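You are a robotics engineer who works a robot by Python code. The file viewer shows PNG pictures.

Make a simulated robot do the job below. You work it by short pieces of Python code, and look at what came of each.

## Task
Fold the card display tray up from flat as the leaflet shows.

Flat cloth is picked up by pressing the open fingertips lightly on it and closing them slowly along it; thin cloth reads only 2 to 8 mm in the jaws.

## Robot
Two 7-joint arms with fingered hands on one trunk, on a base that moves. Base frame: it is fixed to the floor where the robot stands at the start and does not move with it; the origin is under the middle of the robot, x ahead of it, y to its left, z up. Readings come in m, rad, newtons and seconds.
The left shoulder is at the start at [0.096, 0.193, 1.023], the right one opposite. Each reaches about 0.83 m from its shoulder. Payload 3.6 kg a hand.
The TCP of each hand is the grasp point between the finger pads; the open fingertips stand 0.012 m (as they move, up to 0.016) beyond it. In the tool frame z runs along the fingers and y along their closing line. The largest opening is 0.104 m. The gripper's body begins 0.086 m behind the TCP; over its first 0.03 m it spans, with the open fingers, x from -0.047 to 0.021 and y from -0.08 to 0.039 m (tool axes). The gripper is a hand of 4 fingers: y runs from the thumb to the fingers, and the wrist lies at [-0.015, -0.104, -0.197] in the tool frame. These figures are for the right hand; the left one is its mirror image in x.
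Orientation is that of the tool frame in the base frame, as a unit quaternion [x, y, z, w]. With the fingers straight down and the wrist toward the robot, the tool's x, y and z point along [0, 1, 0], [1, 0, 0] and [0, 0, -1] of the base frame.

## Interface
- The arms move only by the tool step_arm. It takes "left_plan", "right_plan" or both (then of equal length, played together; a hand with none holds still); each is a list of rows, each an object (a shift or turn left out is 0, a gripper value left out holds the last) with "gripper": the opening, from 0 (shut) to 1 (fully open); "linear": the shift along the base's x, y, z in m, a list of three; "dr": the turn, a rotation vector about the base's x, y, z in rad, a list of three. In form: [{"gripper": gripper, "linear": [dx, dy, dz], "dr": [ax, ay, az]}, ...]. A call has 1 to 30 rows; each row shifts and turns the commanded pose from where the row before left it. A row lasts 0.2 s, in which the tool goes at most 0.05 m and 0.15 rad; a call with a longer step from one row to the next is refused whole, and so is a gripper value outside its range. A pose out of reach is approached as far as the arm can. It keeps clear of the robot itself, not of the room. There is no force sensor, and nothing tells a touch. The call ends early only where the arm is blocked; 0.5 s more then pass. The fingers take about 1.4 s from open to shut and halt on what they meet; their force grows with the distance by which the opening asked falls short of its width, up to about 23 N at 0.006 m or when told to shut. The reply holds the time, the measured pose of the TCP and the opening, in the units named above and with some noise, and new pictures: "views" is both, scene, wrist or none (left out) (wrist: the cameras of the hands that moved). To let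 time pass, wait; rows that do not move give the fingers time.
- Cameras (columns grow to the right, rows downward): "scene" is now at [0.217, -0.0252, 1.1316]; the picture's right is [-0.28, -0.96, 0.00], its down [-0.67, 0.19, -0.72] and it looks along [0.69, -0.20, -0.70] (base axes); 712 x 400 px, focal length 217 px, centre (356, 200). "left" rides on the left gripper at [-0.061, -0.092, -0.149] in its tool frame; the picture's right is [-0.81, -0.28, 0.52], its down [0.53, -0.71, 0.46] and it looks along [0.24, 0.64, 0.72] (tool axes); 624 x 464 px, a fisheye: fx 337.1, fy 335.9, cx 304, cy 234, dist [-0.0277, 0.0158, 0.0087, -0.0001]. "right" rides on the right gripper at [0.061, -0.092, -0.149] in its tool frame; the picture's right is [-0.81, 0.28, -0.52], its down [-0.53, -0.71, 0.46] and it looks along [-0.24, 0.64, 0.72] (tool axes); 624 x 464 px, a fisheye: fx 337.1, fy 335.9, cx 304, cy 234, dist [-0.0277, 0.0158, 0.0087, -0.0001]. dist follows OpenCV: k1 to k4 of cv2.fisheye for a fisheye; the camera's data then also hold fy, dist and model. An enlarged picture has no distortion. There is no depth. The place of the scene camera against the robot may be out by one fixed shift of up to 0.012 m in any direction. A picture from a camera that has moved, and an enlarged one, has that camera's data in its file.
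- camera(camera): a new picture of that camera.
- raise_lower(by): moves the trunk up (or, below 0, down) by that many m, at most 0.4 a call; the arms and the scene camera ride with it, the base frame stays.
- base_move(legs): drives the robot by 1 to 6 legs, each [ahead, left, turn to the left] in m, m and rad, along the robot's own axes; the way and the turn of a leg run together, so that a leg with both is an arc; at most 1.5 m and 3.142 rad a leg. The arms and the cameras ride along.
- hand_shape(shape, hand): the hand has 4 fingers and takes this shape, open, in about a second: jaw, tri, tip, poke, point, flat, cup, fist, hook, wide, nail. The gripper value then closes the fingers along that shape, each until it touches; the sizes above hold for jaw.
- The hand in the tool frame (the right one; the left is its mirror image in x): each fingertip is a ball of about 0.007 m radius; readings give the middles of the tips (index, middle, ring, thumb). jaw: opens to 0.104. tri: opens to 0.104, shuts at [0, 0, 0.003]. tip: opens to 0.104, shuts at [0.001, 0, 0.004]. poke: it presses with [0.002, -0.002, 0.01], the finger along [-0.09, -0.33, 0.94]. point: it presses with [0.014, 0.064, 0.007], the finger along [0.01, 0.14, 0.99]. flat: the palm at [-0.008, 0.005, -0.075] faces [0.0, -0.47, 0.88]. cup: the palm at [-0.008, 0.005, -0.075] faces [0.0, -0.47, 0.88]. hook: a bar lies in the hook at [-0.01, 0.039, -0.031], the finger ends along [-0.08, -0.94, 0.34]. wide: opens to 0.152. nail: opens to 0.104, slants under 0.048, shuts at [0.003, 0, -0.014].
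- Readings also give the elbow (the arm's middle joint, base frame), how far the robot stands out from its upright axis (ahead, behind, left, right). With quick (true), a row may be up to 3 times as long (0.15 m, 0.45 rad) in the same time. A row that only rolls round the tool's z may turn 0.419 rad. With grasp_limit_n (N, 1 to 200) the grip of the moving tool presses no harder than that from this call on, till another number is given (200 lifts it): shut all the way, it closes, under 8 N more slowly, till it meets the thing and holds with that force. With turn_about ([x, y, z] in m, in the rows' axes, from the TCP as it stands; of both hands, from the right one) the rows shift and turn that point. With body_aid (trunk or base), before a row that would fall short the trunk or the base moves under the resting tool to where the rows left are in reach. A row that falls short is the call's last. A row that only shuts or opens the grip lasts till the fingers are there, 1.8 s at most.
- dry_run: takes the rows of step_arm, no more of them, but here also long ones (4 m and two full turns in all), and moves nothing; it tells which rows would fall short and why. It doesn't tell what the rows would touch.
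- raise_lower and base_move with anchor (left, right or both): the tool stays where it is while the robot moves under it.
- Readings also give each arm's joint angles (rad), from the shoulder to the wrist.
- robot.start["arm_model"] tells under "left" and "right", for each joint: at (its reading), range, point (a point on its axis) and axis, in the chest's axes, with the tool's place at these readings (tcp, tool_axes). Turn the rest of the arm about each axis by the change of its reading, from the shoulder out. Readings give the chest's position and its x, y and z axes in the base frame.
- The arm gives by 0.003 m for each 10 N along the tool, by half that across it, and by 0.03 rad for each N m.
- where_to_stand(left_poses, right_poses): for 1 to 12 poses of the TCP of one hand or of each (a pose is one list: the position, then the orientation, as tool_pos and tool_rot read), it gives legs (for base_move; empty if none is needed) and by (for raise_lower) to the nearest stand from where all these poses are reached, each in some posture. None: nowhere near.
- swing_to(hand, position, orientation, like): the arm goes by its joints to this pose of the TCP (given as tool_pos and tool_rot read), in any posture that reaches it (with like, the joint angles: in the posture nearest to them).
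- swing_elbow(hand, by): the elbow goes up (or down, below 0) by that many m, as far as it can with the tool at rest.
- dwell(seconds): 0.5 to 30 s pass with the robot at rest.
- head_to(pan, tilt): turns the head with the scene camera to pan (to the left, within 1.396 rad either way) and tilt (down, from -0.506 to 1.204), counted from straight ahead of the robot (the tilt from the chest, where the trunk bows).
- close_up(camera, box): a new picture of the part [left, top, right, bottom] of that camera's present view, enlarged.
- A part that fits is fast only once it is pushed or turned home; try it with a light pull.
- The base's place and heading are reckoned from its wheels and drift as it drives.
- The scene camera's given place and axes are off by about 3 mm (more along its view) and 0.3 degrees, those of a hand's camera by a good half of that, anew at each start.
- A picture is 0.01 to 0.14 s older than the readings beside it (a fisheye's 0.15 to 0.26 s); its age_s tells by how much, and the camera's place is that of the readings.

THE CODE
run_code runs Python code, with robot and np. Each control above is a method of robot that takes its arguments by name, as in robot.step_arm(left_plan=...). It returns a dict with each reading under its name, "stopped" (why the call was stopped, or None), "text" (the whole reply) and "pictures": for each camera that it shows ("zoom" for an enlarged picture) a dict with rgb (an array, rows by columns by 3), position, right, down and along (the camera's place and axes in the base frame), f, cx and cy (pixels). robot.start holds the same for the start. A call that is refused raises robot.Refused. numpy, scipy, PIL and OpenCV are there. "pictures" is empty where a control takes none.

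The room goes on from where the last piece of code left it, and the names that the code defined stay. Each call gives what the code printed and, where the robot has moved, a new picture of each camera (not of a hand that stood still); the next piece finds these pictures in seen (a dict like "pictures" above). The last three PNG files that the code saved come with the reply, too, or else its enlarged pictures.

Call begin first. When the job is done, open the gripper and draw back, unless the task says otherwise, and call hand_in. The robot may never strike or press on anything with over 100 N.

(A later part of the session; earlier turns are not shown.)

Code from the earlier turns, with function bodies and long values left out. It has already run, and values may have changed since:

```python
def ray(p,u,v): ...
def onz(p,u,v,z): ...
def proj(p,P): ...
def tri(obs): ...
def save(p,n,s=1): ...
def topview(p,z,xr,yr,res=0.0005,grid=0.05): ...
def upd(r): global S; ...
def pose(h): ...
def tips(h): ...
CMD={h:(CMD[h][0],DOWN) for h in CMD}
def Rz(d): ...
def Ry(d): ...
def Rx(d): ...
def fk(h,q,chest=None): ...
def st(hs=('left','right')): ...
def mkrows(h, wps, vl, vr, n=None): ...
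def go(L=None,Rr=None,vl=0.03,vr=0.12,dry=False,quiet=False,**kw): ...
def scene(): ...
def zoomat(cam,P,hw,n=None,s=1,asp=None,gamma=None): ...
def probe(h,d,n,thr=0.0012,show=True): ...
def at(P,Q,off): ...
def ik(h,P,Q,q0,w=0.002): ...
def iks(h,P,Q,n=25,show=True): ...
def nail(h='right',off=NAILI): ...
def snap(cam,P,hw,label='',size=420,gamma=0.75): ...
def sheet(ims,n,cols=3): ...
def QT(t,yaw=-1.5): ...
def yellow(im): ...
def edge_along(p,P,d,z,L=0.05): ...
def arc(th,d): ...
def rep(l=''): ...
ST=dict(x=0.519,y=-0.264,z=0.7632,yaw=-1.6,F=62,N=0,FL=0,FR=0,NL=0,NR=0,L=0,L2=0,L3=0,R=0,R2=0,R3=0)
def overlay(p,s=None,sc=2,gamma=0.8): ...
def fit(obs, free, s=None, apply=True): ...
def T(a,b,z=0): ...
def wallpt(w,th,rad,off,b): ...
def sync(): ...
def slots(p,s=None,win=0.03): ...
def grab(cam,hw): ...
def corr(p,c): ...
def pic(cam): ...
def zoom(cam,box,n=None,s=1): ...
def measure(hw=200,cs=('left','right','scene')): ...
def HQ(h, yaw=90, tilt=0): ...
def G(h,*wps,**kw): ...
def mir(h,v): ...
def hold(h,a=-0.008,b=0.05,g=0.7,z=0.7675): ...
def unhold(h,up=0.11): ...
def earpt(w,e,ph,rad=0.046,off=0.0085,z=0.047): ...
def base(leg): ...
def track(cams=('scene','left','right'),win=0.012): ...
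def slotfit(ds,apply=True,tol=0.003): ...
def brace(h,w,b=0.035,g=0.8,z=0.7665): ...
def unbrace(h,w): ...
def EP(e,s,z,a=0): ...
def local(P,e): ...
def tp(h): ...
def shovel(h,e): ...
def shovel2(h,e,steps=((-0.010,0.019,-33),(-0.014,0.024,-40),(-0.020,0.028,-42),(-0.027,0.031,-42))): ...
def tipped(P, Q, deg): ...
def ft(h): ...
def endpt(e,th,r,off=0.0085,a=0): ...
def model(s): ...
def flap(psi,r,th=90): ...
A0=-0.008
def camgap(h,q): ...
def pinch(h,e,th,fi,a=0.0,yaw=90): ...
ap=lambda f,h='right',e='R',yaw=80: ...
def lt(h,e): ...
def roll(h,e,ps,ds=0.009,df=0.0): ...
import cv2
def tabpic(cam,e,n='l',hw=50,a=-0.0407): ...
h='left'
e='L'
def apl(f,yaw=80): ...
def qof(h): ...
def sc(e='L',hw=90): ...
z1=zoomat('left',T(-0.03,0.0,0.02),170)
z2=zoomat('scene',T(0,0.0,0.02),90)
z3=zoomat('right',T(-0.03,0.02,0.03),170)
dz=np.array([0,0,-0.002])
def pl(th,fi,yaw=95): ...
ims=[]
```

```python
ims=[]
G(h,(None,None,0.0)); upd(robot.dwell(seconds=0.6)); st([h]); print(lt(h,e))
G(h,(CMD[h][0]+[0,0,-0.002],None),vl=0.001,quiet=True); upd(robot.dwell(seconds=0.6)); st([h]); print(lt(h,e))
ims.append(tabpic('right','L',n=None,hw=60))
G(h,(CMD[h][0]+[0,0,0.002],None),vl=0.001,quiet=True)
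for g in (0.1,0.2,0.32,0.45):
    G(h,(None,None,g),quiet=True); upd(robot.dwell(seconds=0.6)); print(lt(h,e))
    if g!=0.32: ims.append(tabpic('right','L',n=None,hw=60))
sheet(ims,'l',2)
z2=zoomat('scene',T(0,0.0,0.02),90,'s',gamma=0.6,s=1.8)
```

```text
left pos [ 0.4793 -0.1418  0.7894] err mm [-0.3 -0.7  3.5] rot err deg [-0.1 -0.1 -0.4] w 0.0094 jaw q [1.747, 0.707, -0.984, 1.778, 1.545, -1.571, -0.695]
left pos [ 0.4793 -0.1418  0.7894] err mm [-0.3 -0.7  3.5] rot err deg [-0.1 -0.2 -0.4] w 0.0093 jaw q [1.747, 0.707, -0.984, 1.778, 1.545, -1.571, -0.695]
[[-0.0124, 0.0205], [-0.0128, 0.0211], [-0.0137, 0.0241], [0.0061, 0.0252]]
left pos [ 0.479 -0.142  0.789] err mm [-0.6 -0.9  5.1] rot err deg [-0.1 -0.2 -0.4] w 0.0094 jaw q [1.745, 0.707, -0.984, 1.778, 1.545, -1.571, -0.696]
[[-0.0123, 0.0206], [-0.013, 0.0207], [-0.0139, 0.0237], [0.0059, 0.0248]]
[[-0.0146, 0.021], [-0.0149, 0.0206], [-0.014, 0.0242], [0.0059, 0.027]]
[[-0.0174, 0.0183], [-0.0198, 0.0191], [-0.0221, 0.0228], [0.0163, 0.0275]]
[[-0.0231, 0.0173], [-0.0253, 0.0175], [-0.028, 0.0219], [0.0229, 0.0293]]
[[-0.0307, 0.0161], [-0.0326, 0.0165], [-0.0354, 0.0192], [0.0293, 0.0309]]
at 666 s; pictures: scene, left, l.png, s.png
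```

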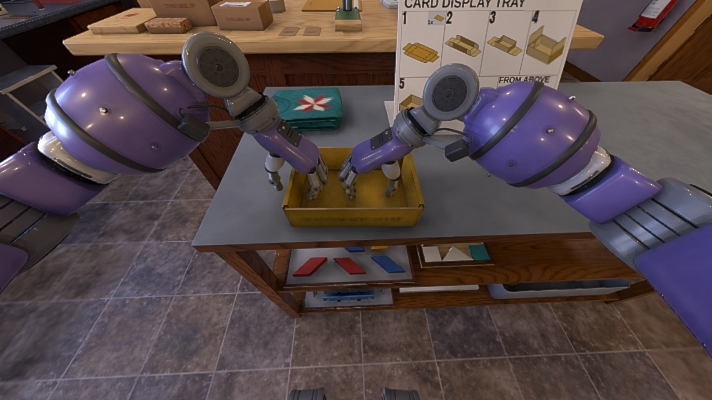

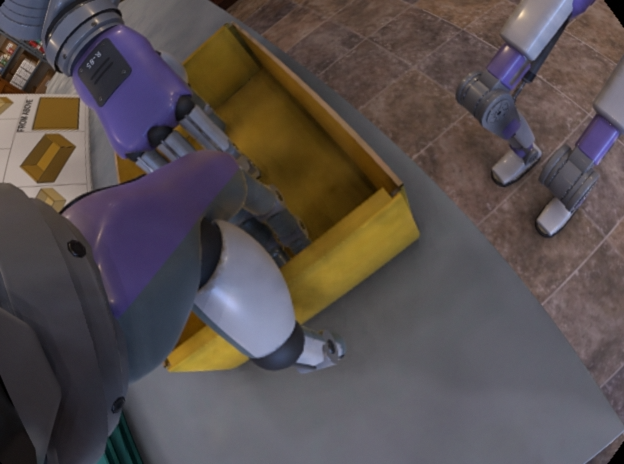

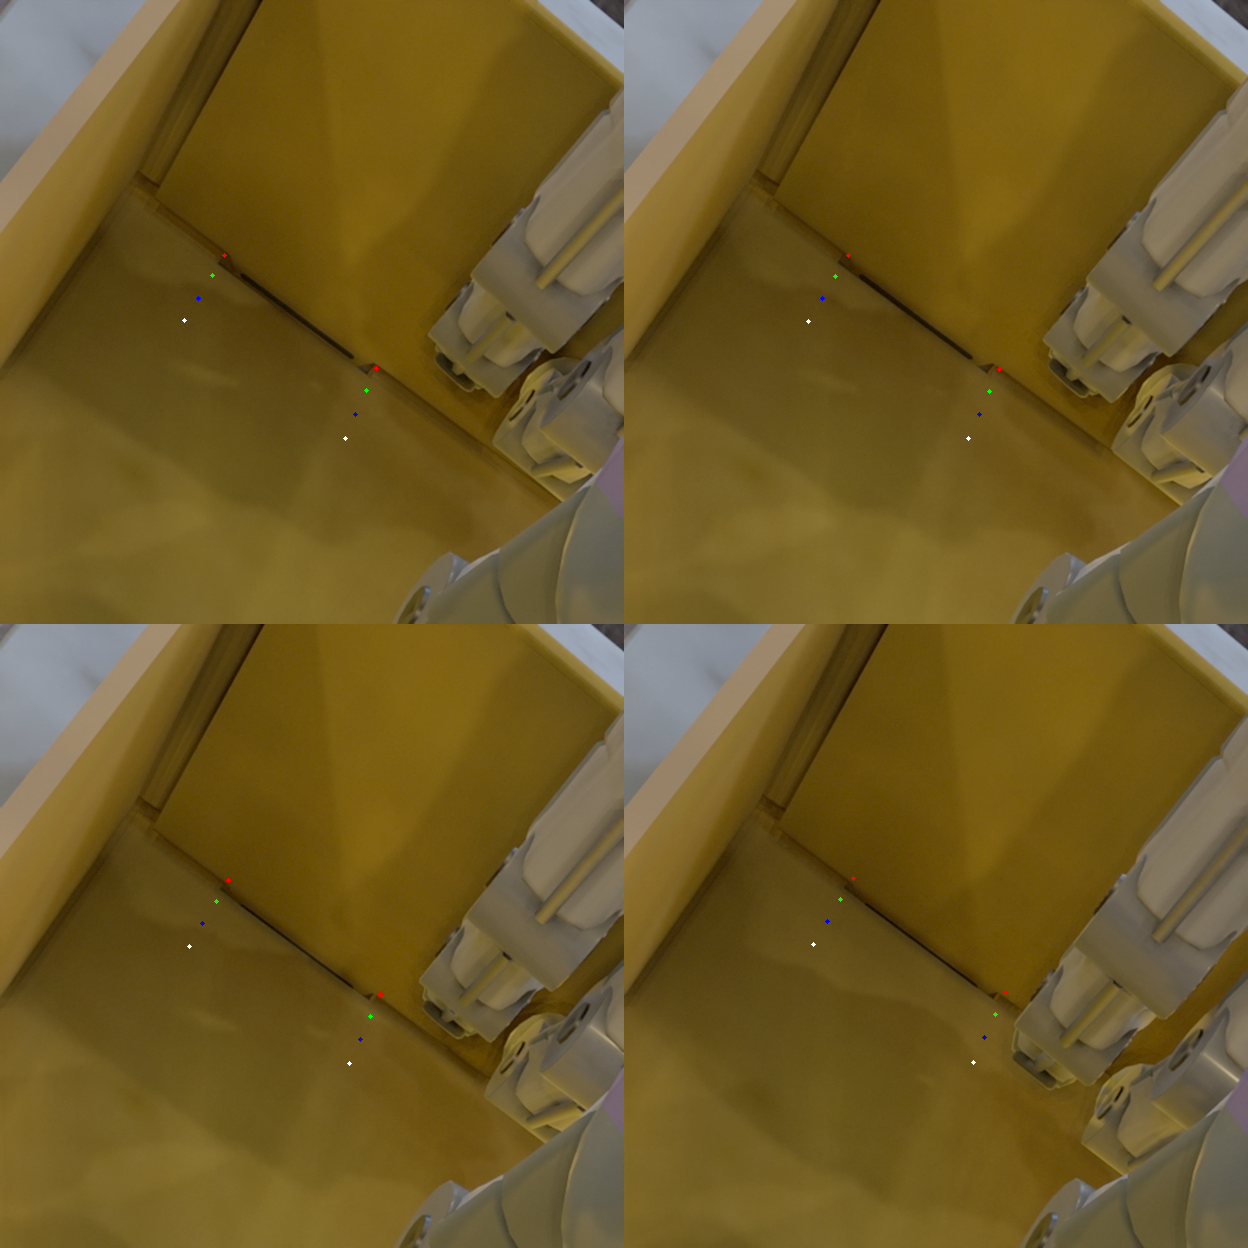

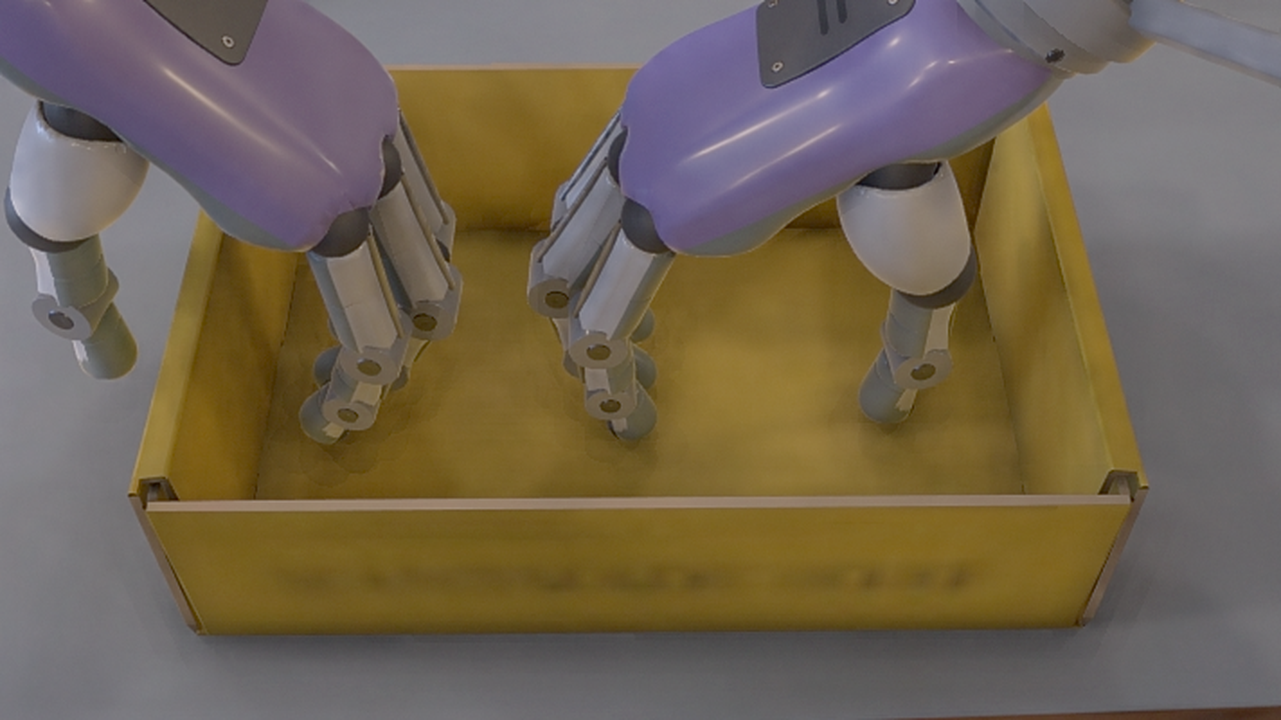

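```python
G('left',(CMD['left'][0]+[0,0,0.03],None),vl=0.006,quiet=True)
G('left',(CMD['left'][0]+[0,0,0.075],None),vl=0.015,quiet=True)
unhold('right',0.115)
# back off sideways so that the wrist cameras see the far ends
go(L=(T(-0.01,0.19,0.125),HQ('left',85,0)),Rr=(T(-0.01,-0.19,0.125),HQ('right',85,0)),vl=0.02,vr=0.08)
print(camgap('left',qof('left'))[0],camgap('right',qof('right'))[0])
upd(robot.dwell(seconds=0.8))
ST.update(L=90,L2=90,L3=90)
z1=zoomat('left',T(-0.0,0.0,0.02),130)
z2=zoomat('scene',T(0,0.0,0.02),85)
z3=zoomat('right',T(-0.0,0.0,0.03),130)
for i,z in enumerate((z1,z2,z3)):
    o=overlay(z,ST,1)
    save(np.hstack([np.clip((z['rgb']/255.)**0.6*255,0,255).astype(np.uint8),o]),'o%d'%i)
```

```text
left pos [ 0.4772 -0.0658  0.8917] err mm [0.3 0.6 3.3] rot err deg [ 0.2 -0.2 -0.5] w 0.0463 jaw q [1.766, 0.942, -0.731, 1.77, 1.833, -1.593, -0.696]
right pos [ 0.4799 -0.4488  0.8891] err mm [-0.6 -2.4  0.7] rot err deg [-0.  -0.1 -0.1] w 0.0577 jaw q [1.801, 0.951, -0.791, 1.765, 1.854, -1.555, -0.702]
0.058 0.06
at 675 s; pictures: scene, right, left, o0.png, o1.png, o2.png
```

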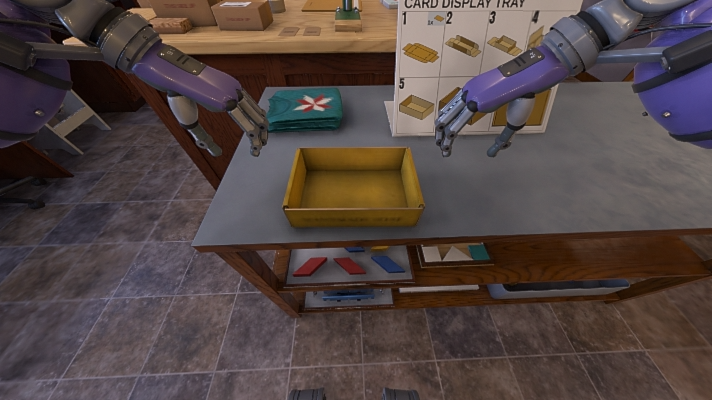

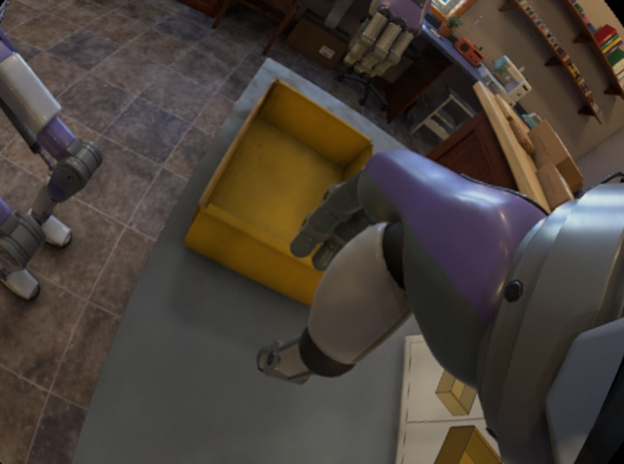

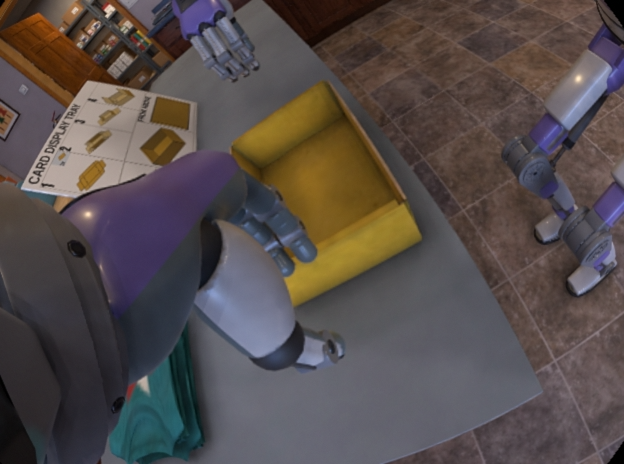

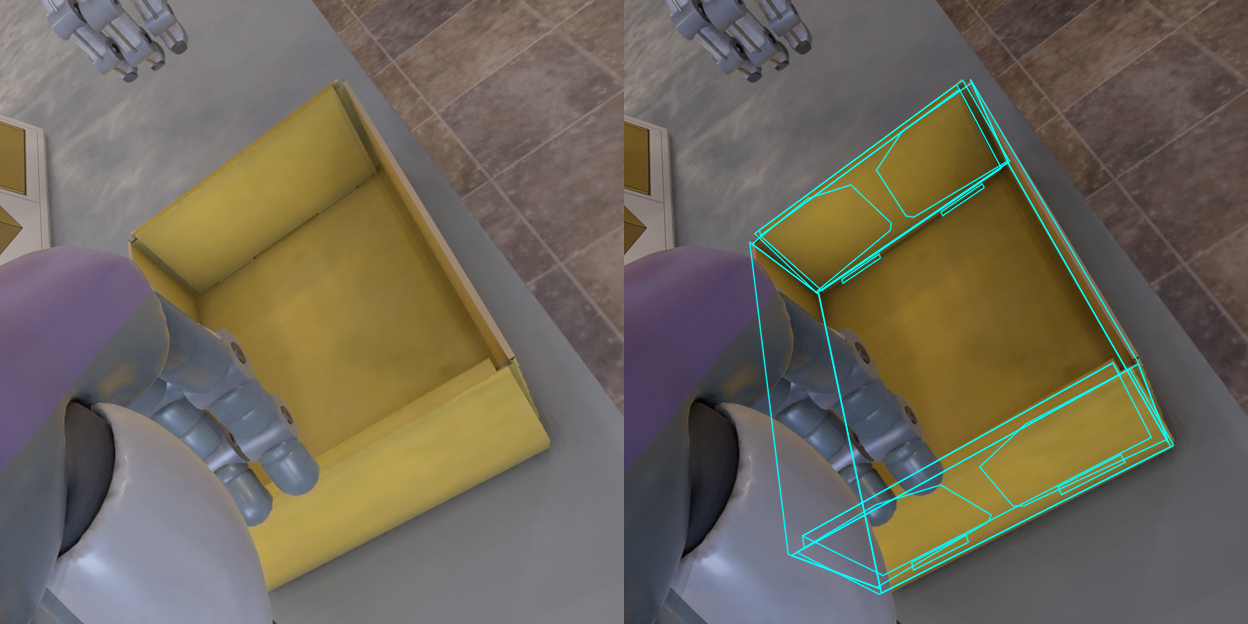

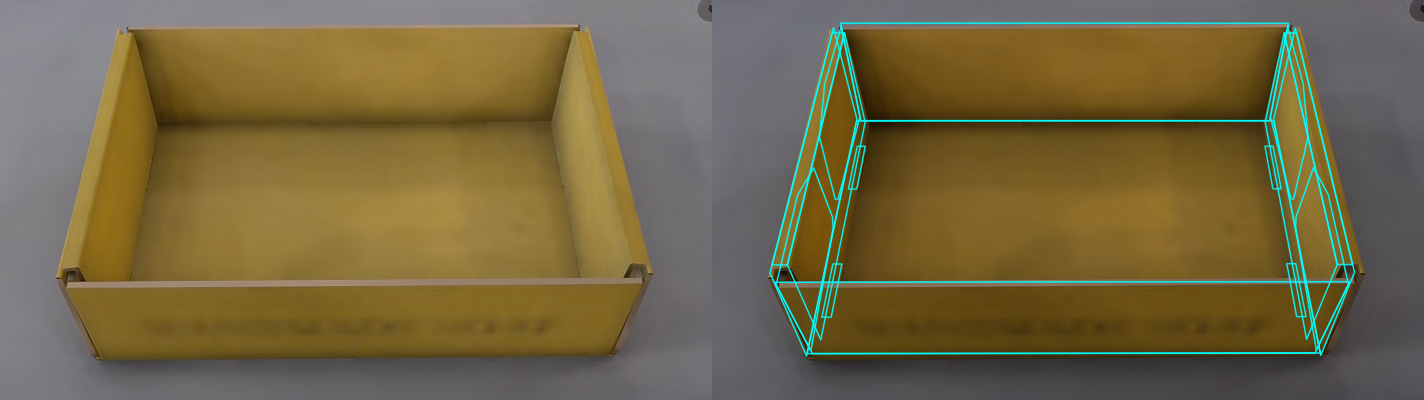

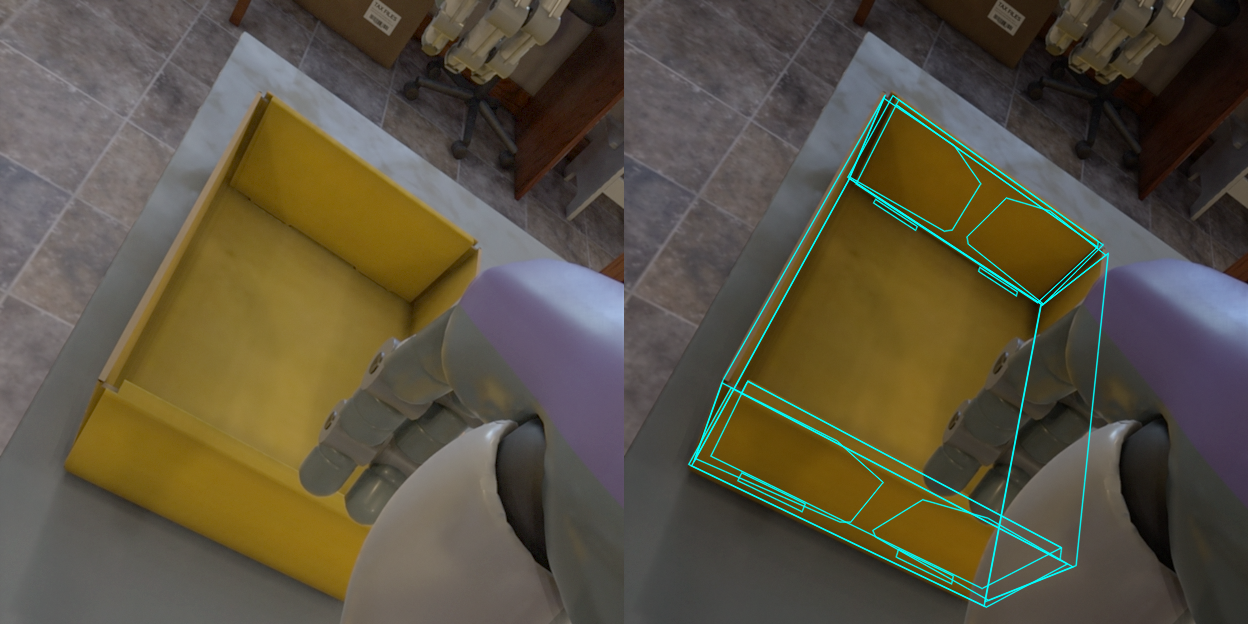

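```python
g_=lambda z,g=0.6: np.clip((z['rgb']/255.)**g*255,0,255).astype(np.uint8)
zl=zoomat('left',T(0,-0.11,0.015),58); zr=zoomat('right',T(0,0.11,0.015),58)
save(np.hstack([g_(zl),g_(zr)]),'tabs')
go(L=(T(-0.03,0.2,0.10),HQ('left',80,-15)),Rr=(T(-0.06,-0.21,0.075),HQ('right',80,-15)),vl=0.02,vr=0.08)
upd(robot.dwell(seconds=0.6))
z=zoom('scene',[380,0,600,140]); save(g_(z,0.8),'leaf',2)
```

```text
left pos [ 0.4561 -0.0588  0.8678] err mm [-0.7 -2.2  4.4] rot err deg [ 0.3 -0.3 -0.3] w 0.0463 jaw q [1.459, 1.155, -0.599, 1.876, 2.033, -1.271, -0.843]
right pos [ 0.43   -0.4675  0.8396] err mm [-0.6 -0.7  1.2] rot err deg [-0.6 -0.1 -0.5] w 0.0576 jaw q [1.358, 1.283, -0.635, 1.974, 2.091, -1.143, -0.92]
at 677 s; pictures: scene, right, left, tabs.png, leaf.png
```

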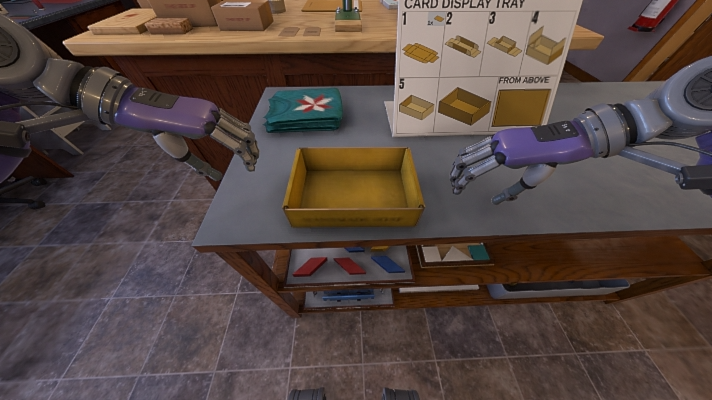

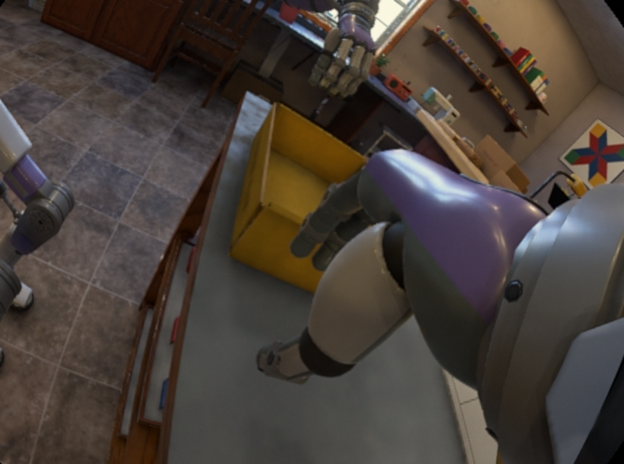

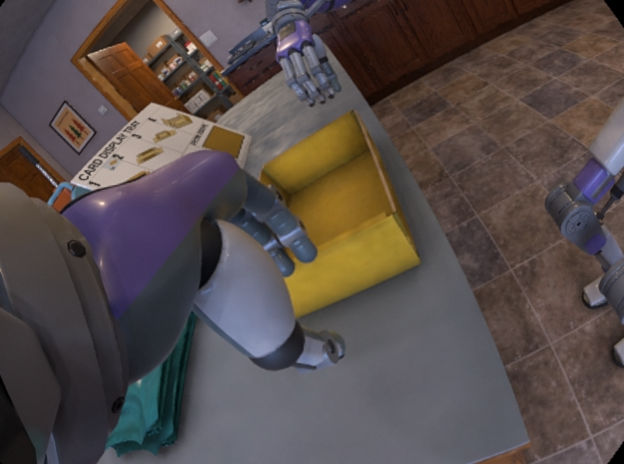

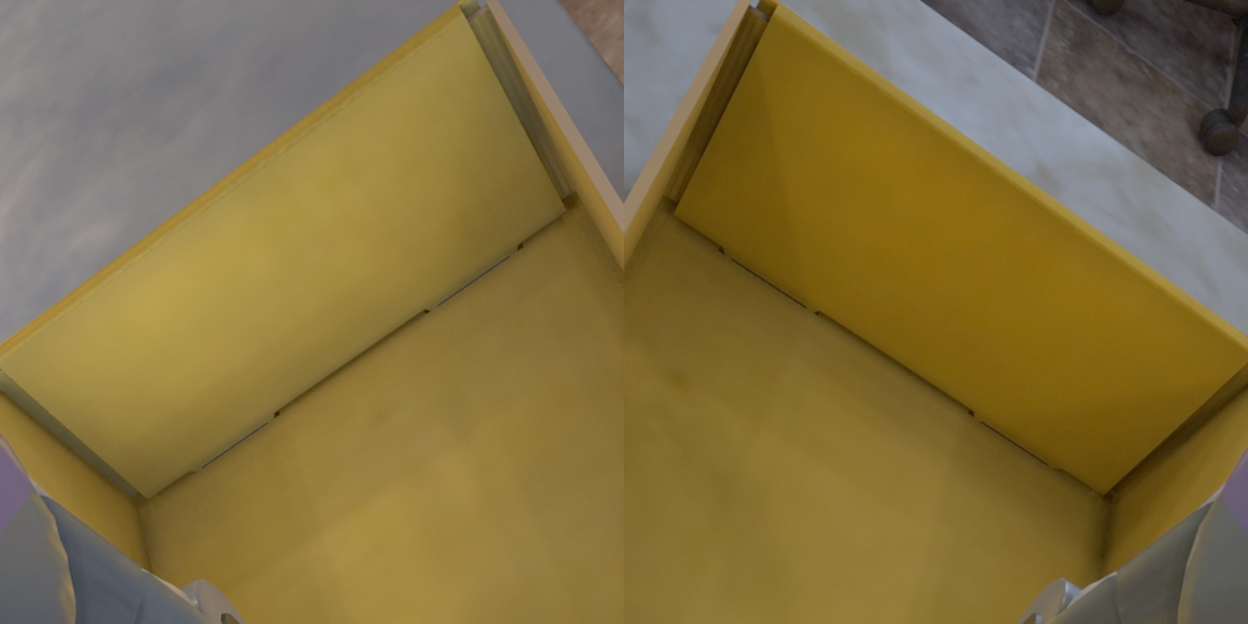

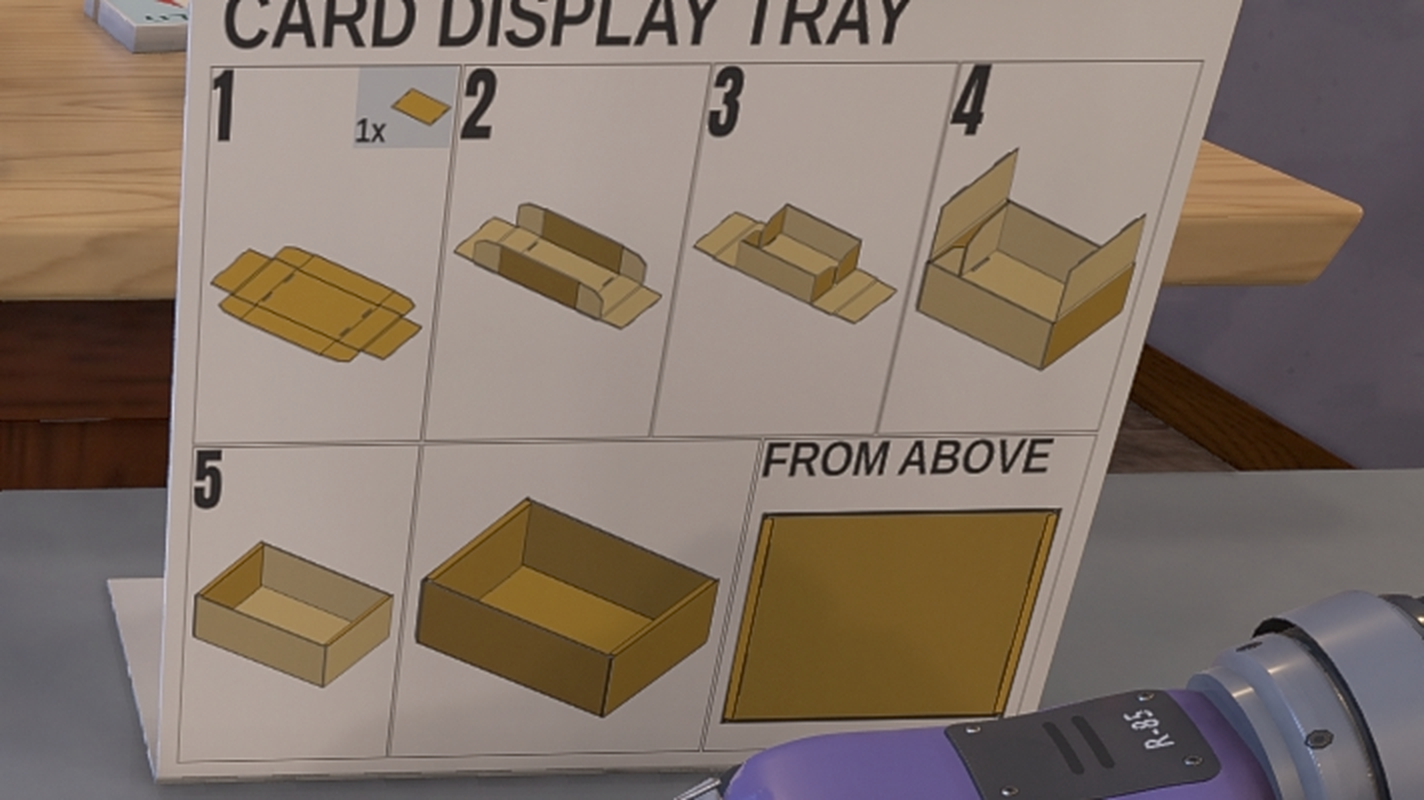

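```python
za=zoomat('right',T(-0.078,-0.117,0.033),55); zb=zoomat('left',T(-0.078,0.117,0.033),55)
save(np.hstack([g_(za),g_(zb)]),'corn')
zc=zoomat('scene',T(0,0,0.03),80); save(g_(zc),'top',2)
```

```text
at 677 s; pictures: corn.png, top.png
```

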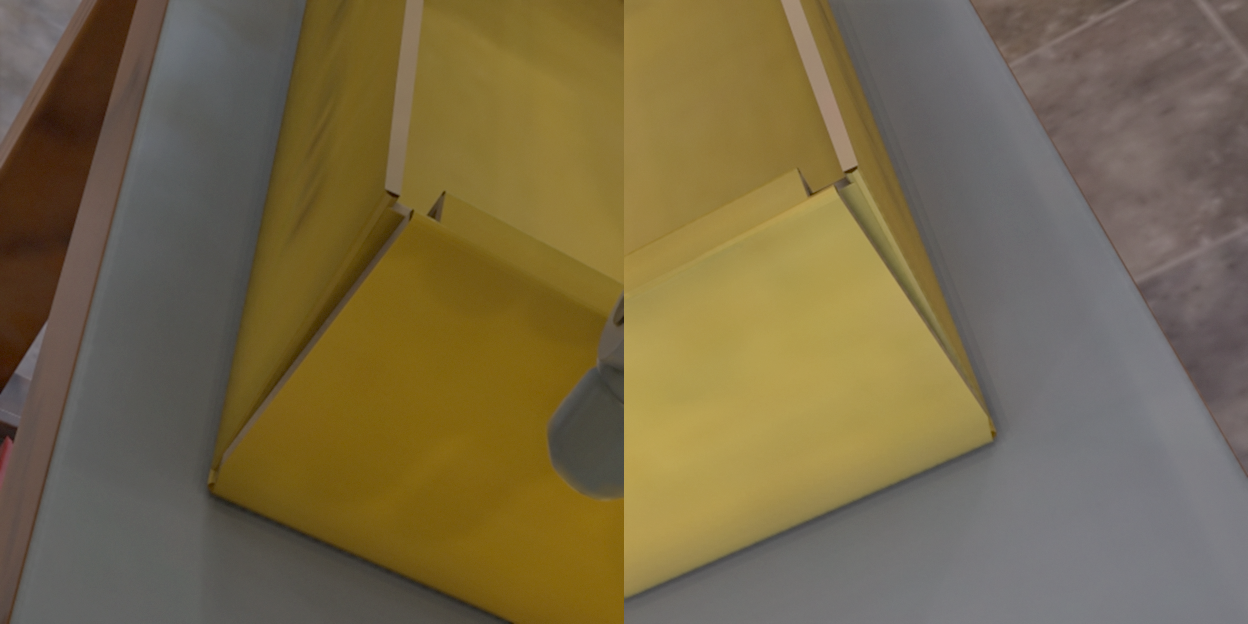

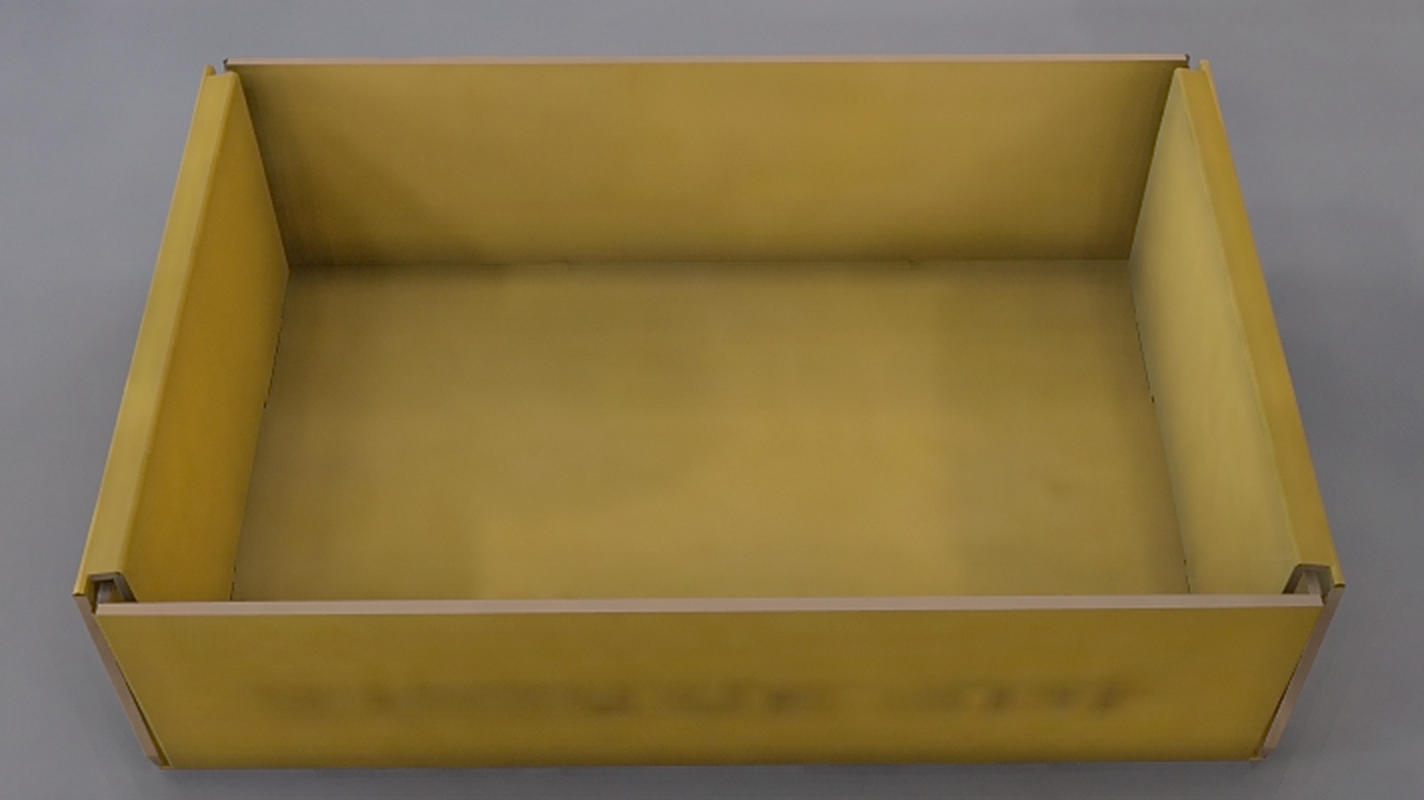

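```python
pts,_=model(ST); print(list(pts))
obs=[(zc,2,{'wNL':(99,608),'wNR':(1320,600),'wFL':(226,62),'wFR':(1188,57),'LN':(82,590),'RN':(1336,588),'LF':(211,68),'RF':(1205,64)}),
     (za,1,{'wNR':(393,192),'RN':(411,214)}),(zb,1,{'wNL':(226,170),'LN':(210,188)})]
s=fit(obs,['x','y','yaw','F','N','L','R'],apply=False)
def bp(p,uv,z):
    d=p['along']+ (uv[0]-p['cx'])/p['f']*np.array(p['right'])+(uv[1]-p['cy'])/p['f']*np.array(p['down']); t=(z-p['position'][2])/d[2]; return p['position']+t*d
zt=ST['z']+0.0623
Pn={k:bp(zc,np.array(v)/2,zt+(0.001 if k[0]!='w' else 0)) for k,v in obs[0][2].items()}
for a,b in (('wNL','wFL'),('wNR','wFR'),('LN','LF'),('RN','RF'),('wNL','wNR'),('LN','RN'),('LF','RF')): print(a,b,round(np.linalg.norm(Pn[a]-Pn[b]),4))
for k in Pn: print(k,np.round(Pn[k],4))
```

```text
['bFL', 'bFR', 'bNR', 'bNL', 'w0FL', 'wFL', 'wFR', 'w0FR', 'eFL0', 'eFL1', 'eFL2', 'eFL3', 'eFL4', 'eFL5', 'sFL', 'sFL0', 'sFL1', 'sFL2', 'sFL3', 'eFR0', 'eFR1', 'eFR2', 'eFR3', 'eFR4', 'eFR5', 'sFR', 'sFR0', 'sFR1', 'sFR2', 'sFR3', 'w0NL', 'wNL', 'wNR', 'w0NR', 'eNL0', 'eNL1', 'eNL2', 'eNL3', 'eNL4', 'eNL5', 'sNL', 'sNL0', 'sNL1', 'sNL2', 'sNL3', 'eNR0', 'eNR1', 'eNR2', 'eNR3', 'eNR4', 'eNR5', 'sNR', 'sNR0', 'sNR1', 'sNR2', 'sNR3', 'LF0', 'LF', 'LN', 'LN0', 'L2F0', 'L2F', 'L2N', 'L2N0', 'L3F0', 'L3F', 'L3N', 'L3N0', 'RF0', 'RF', 'RN', 'RN0', 'R2F0', 'R2F', 'R2N', 'R2N0', 'R3F0', 'R3F', 'R3N', 'R3N0']
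{'x': 0.4881, 'y': -0.2578, 'yaw': 0.8022, 'F': 86.9921, 'N': 86.5308, 'L': 88.826, 'R': 88.5345} resid mm [-0.5 -1.3 -0.1 -0.9  0.4 -0.2 -0.1  0.4 -0.8 -0.6  0.8 -1.4 -0.3 -1.3  0.4 -1.  -0.  -1.7 -0.1 -2.   0.2 -2.   0.6 -2. ]
wNL wFL 0.1608
wNR wFR 0.1612
LN LF 0.1538
RN RF 0.1552
wNL wNR 0.2286
LN RN 0.2354
LF RF 0.2362
wNL [ 0.4049 -0.1449  0.8257]
wNR [ 0.4086 -0.3735  0.8257]
wFL [ 0.5656 -0.1415  0.8257]
wFR [ 0.5697 -0.3716  0.8257]
LN [ 0.4083 -0.1412  0.8267]
RN [ 0.4106 -0.3766  0.8267]
LF [ 0.562  -0.1387  0.8267]
RF [ 0.5658 -0.3749  0.8267]
at 677 s; pictures: none, as the robot has not moved
```

```python
p0=robot.start['pictures']['scene']; p1_=robot.camera(camera='scene')['pictures']['scene']
def ortho(p,z=0.7615,res=0.001):
    xs=np.arange(0.95,0.30,-res); ys=np.arange(0.10,-0.75,-res)
    X,Y=np.meshgrid(xs,ys,indexing='ij'); P=np.stack([X.ravel(),Y.ravel(),np.full(X.size,z)],1)
    uv=proj(p,P).astype(np.float32).reshape(X.shape+(2,))
    return cv2.remap(p['rgb'],uv[...,0],uv[...,1],cv2.INTER_CUBIC)
o0=ortho(p0,res=0.00125); o1=ortho(p1_,res=0.00125)
save(np.hstack([o0,o1]),'cmp')
save(p0['rgb'],'start',2)
```

```text
at 677 s; pictures: cmp.png, start.png
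```

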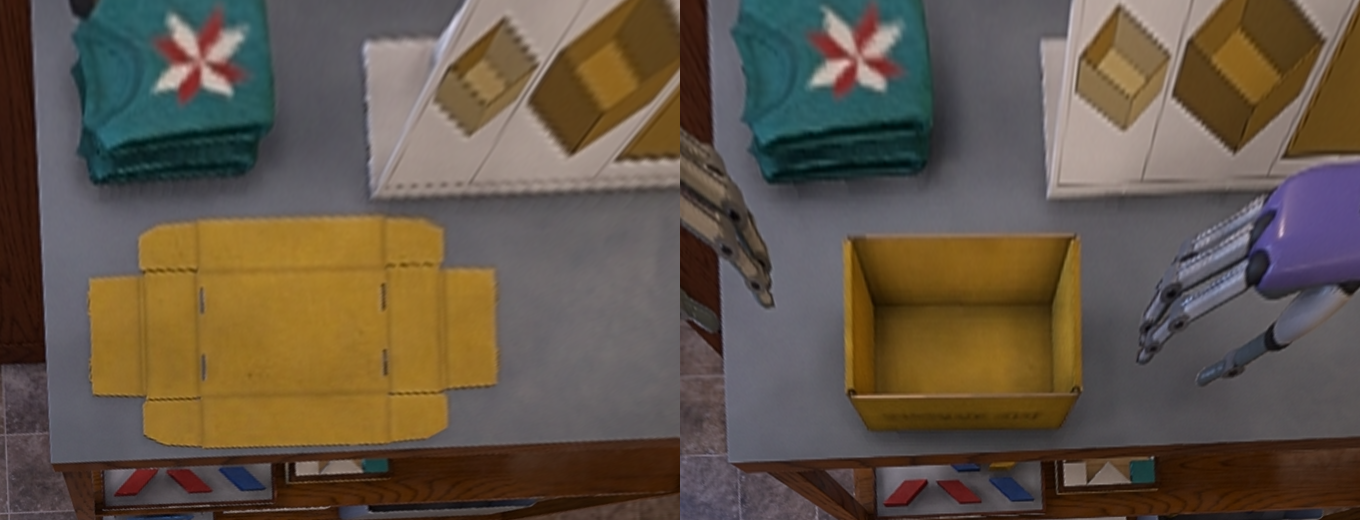

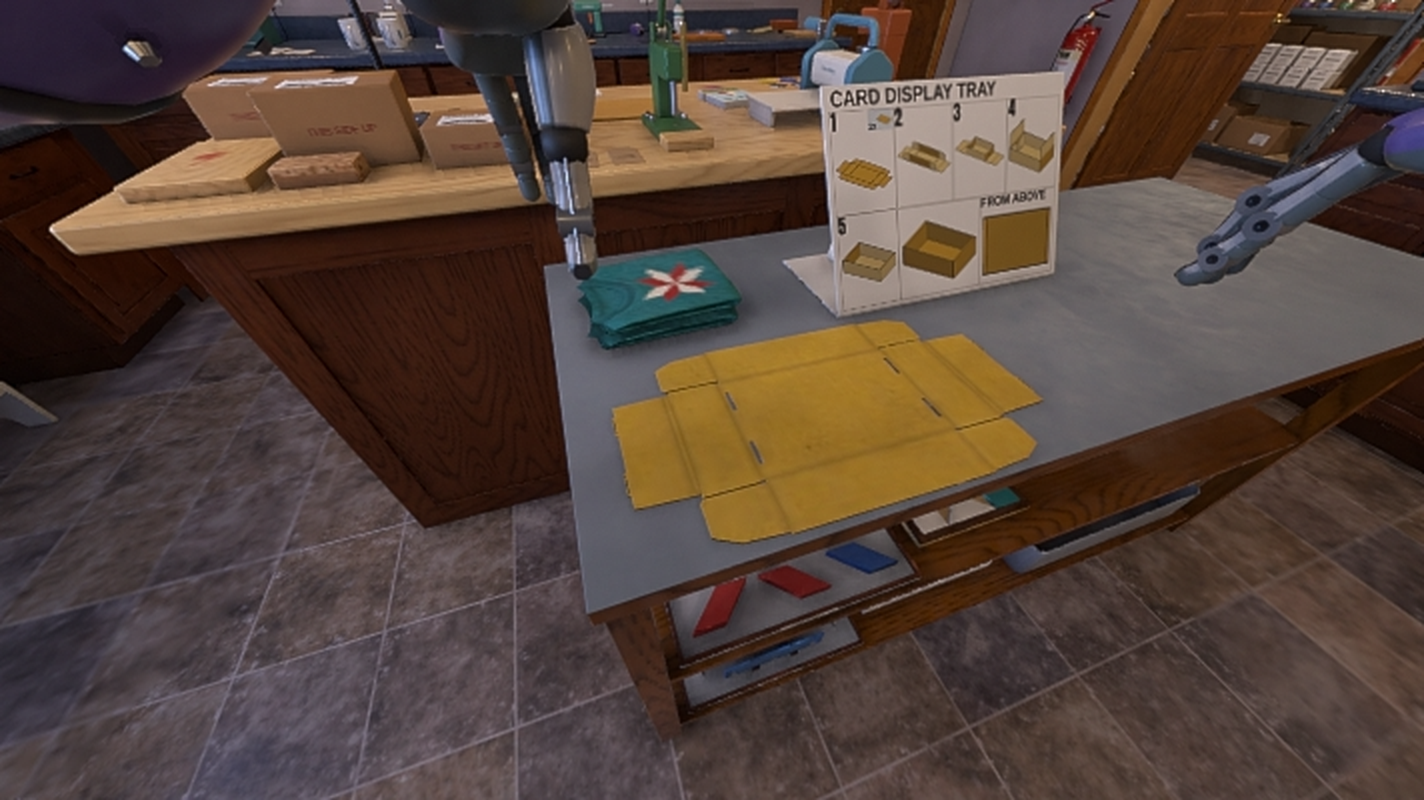

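```python
ST.update(x=0.4881,y=-0.2578,yaw=0.8,F=87,N=86.5,L=89,R=89)
def wp(h,a,b,z,yaw=85,t=-5,g=0.3):
    s=1 if h=='left' else -1
    return (T(a,s*b,z),HQ(h,yaw,t),g)
W=[(-0.132,0.19,0.085),(-0.132,0.085,0.052),(-0.075,0.085,0.052)]
go(L=[wp('left',*w) for w in W],Rr=[wp('right',*w) for w in W],dry=True,vl=0.03)
for hh in ('left','right'):
    q=qof(hh)
    for w in W:
        p=wp(hh,*w); q,er,m=ik(hh,p[0],p[1],q); print(hh,np.round(p[0],3),np.round(q,2),round(er,4),round(m,2),camgap(hh,q))
```

```text
10 every row is in reach
left fingertips at the last pose, as now bent (base frame): [[0.409, -0.206, 0.818], [0.426, -0.204, 0.818], [0.443, -0.202, 0.822], [0.409, -0.144, 0.813]]
right fingertips at the last pose, as now bent (base frame): [[0.411, -0.308, 0.816], [0.428, -0.309, 0.816], [0.445, -0.311, 0.82], [0.411, -0.381, 0.811]]
left [ 0.353 -0.07   0.848] [ 1.37  1.4  -0.62  2.27  2.01 -1.17 -0.72] 0.0 0.24 (0.077, array([0.14, 0.24, 0.99]), array([0.36, 0.05, 1.04]))
left [ 0.355 -0.175  0.815] [ 1.47  1.02 -0.8   2.36  1.6  -1.19 -0.32] 0.0 0.15 (0.086, array([0.22, 0.19, 0.92]), array([ 0.36, -0.05,  1.  ]))
left [ 0.412 -0.174  0.815] [ 1.54  0.91 -0.83  2.14  1.63 -1.26 -0.44] 0.0 0.37 (0.082, array([0.25, 0.17, 0.91]), array([ 0.41, -0.05,  1.  ]))
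right [ 0.359 -0.45   0.848] [ 1.39  1.37 -0.63  2.25  2.02 -1.2  -0.74] 0.0 0.26 (0.076, array([ 0.15, -0.76,  0.98]), array([ 0.36, -0.57,  1.04]))
right [ 0.357 -0.345  0.815] [ 1.48  1.02 -0.81  2.34  1.62 -1.2  -0.35] 0.0 0.17 (0.085, array([ 0.23, -0.71,  0.92]), array([ 0.36, -0.47,  1.  ]))
right [ 0.414 -0.344  0.815] [ 1.55  0.9  -0.83  2.12  1.65 -1.26 -0.46] 0.0 0.39 (0.081, array([ 0.25, -0.68,  0.91]), array([ 0.42, -0.47,  1.  ]))
at 677 s; pictures: scene
```

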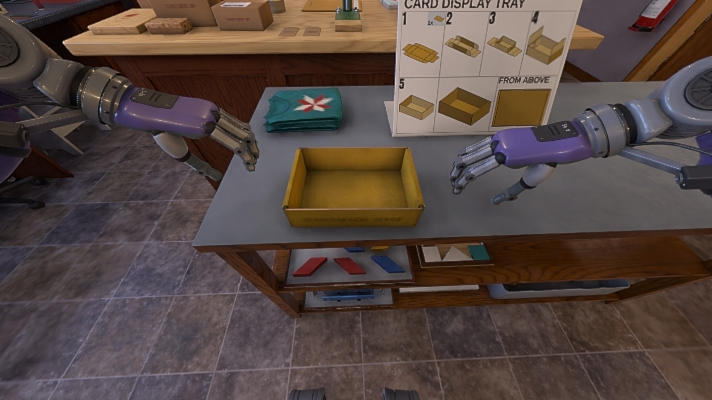

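```python
go(L=[wp('left',*W[0])],Rr=[wp('right',*W[0])],vl=0.015,vr=0.08)
go(L=[wp('left',*W[1])],Rr=[wp('right',*W[1])],vl=0.012,vr=0.08)
print(np.round(tips('left'),3),np.round(tips('right'),3))
```

```text
left pos [ 0.3548 -0.0691  0.8518] err mm [1.3 0.6 3.4] rot err deg [ 0.1 -0.3 -0.6] w 0.0316 jaw q [1.335, 1.389, -0.564, 2.271, 2.016, -1.192, -0.723]
right pos [ 0.3586 -0.451   0.8519] err mm [-0.2 -1.4  3.5] rot err deg [-0.3 -0.1 -0.3] w 0.0294 jaw q [1.391, 1.375, -0.62, 2.251, 2.016, -1.204, -0.73]
left pos [ 0.3544 -0.174   0.8171] err mm [-0.5  0.7  1.7] rot err deg [-0.  -0.2 -0.6] w 0.0316 jaw q [1.459, 1.016, -0.778, 2.363, 1.609, -1.213, -0.323]
right pos [ 0.3587 -0.3442  0.8172] err mm [1.4 0.4 1.8] rot err deg [-0.2  0.1 -0.4] w 0.0294 jaw q [1.503, 1.019, -0.824, 2.342, 1.627, -1.199, -0.337]
[[ 0.351 -0.198  0.816]
 [ 0.367 -0.197  0.815]
 [ 0.385 -0.195  0.82 ]
 [ 0.352 -0.15   0.812]] [[ 0.355 -0.32   0.815]
 [ 0.372 -0.322  0.815]
 [ 0.389 -0.324  0.82 ]
 [ 0.358 -0.368  0.813]]
at 681 s; pictures: scene, right, left
```

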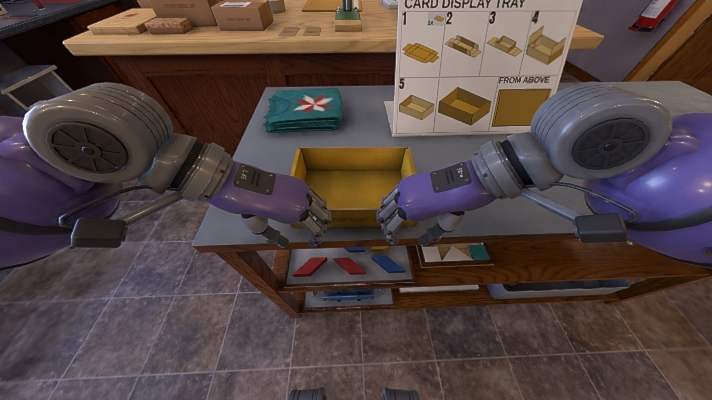

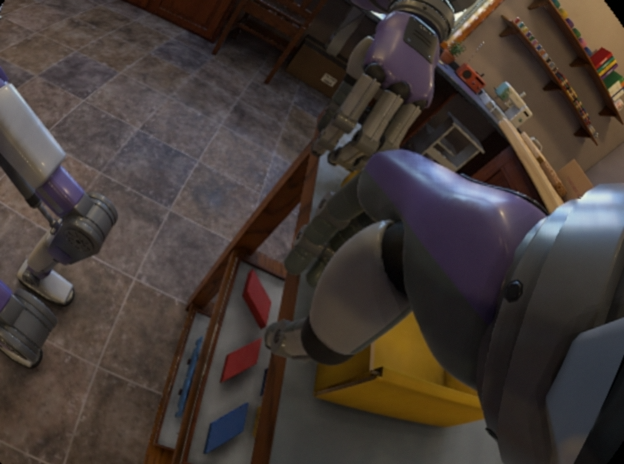

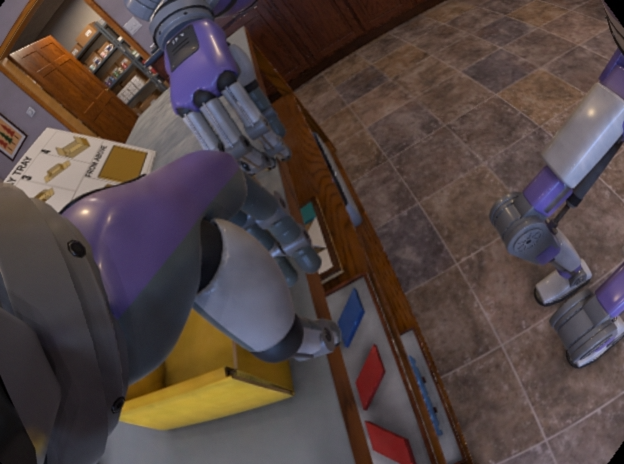

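```python
go(L=[wp('left',-0.132,0.085,0.036)],Rr=[wp('right',-0.132,0.085,0.036)],vl=0.006,quiet=True)
go(L=[wp('left',-0.078,0.085,0.036)],Rr=[wp('right',-0.078,0.085,0.036)],vl=0.003)
go(L=[wp('left',-0.11,0.085,0.04)],Rr=[wp('right',-0.11,0.085,0.04)],vl=0.008,quiet=True)
go(L=[wp('left',-0.12,0.2,0.10)],Rr=[wp('right',-0.12,0.2,0.10)],vl=0.015)
upd(robot.dwell(seconds=0.6))
zc=zoomat('scene',T(0.04,0,0.03),80); save(g_(zc),'top',2)
```

```text
left pos [ 0.4091 -0.1759  0.8014] err mm [ 0.2 -2.   2. ] rot err deg [-0.  -0.2 -0.6] w 0.0316 jaw q [1.487, 0.909, -0.81, 2.147, 1.6, -1.251, -0.457]
right pos [ 0.4108 -0.3451  0.8014] err mm [-0.5 -1.2  2. ] rot err deg [-0.1  0.1 -0.3] w 0.0294 jaw q [1.518, 0.918, -0.848, 2.133, 1.62, -1.234, -0.473]
left pos [ 0.3653 -0.0598  0.867 ] err mm [-0.  -0.3  3.6] rot err deg [-0.  -0.2 -0.6] w 0.0316 jaw q [1.4, 1.368, -0.562, 2.211, 2.053, -1.258, -0.733]
right pos [ 0.3712 -0.4605  0.8659] err mm [ 0.3 -1.   2.5] rot err deg [-0.1  0.1 -0.3] w 0.0294 jaw q [1.461, 1.36, -0.627, 2.19, 2.056, -1.267, -0.744]
at 690 s; pictures: scene, right, left, top.png
```

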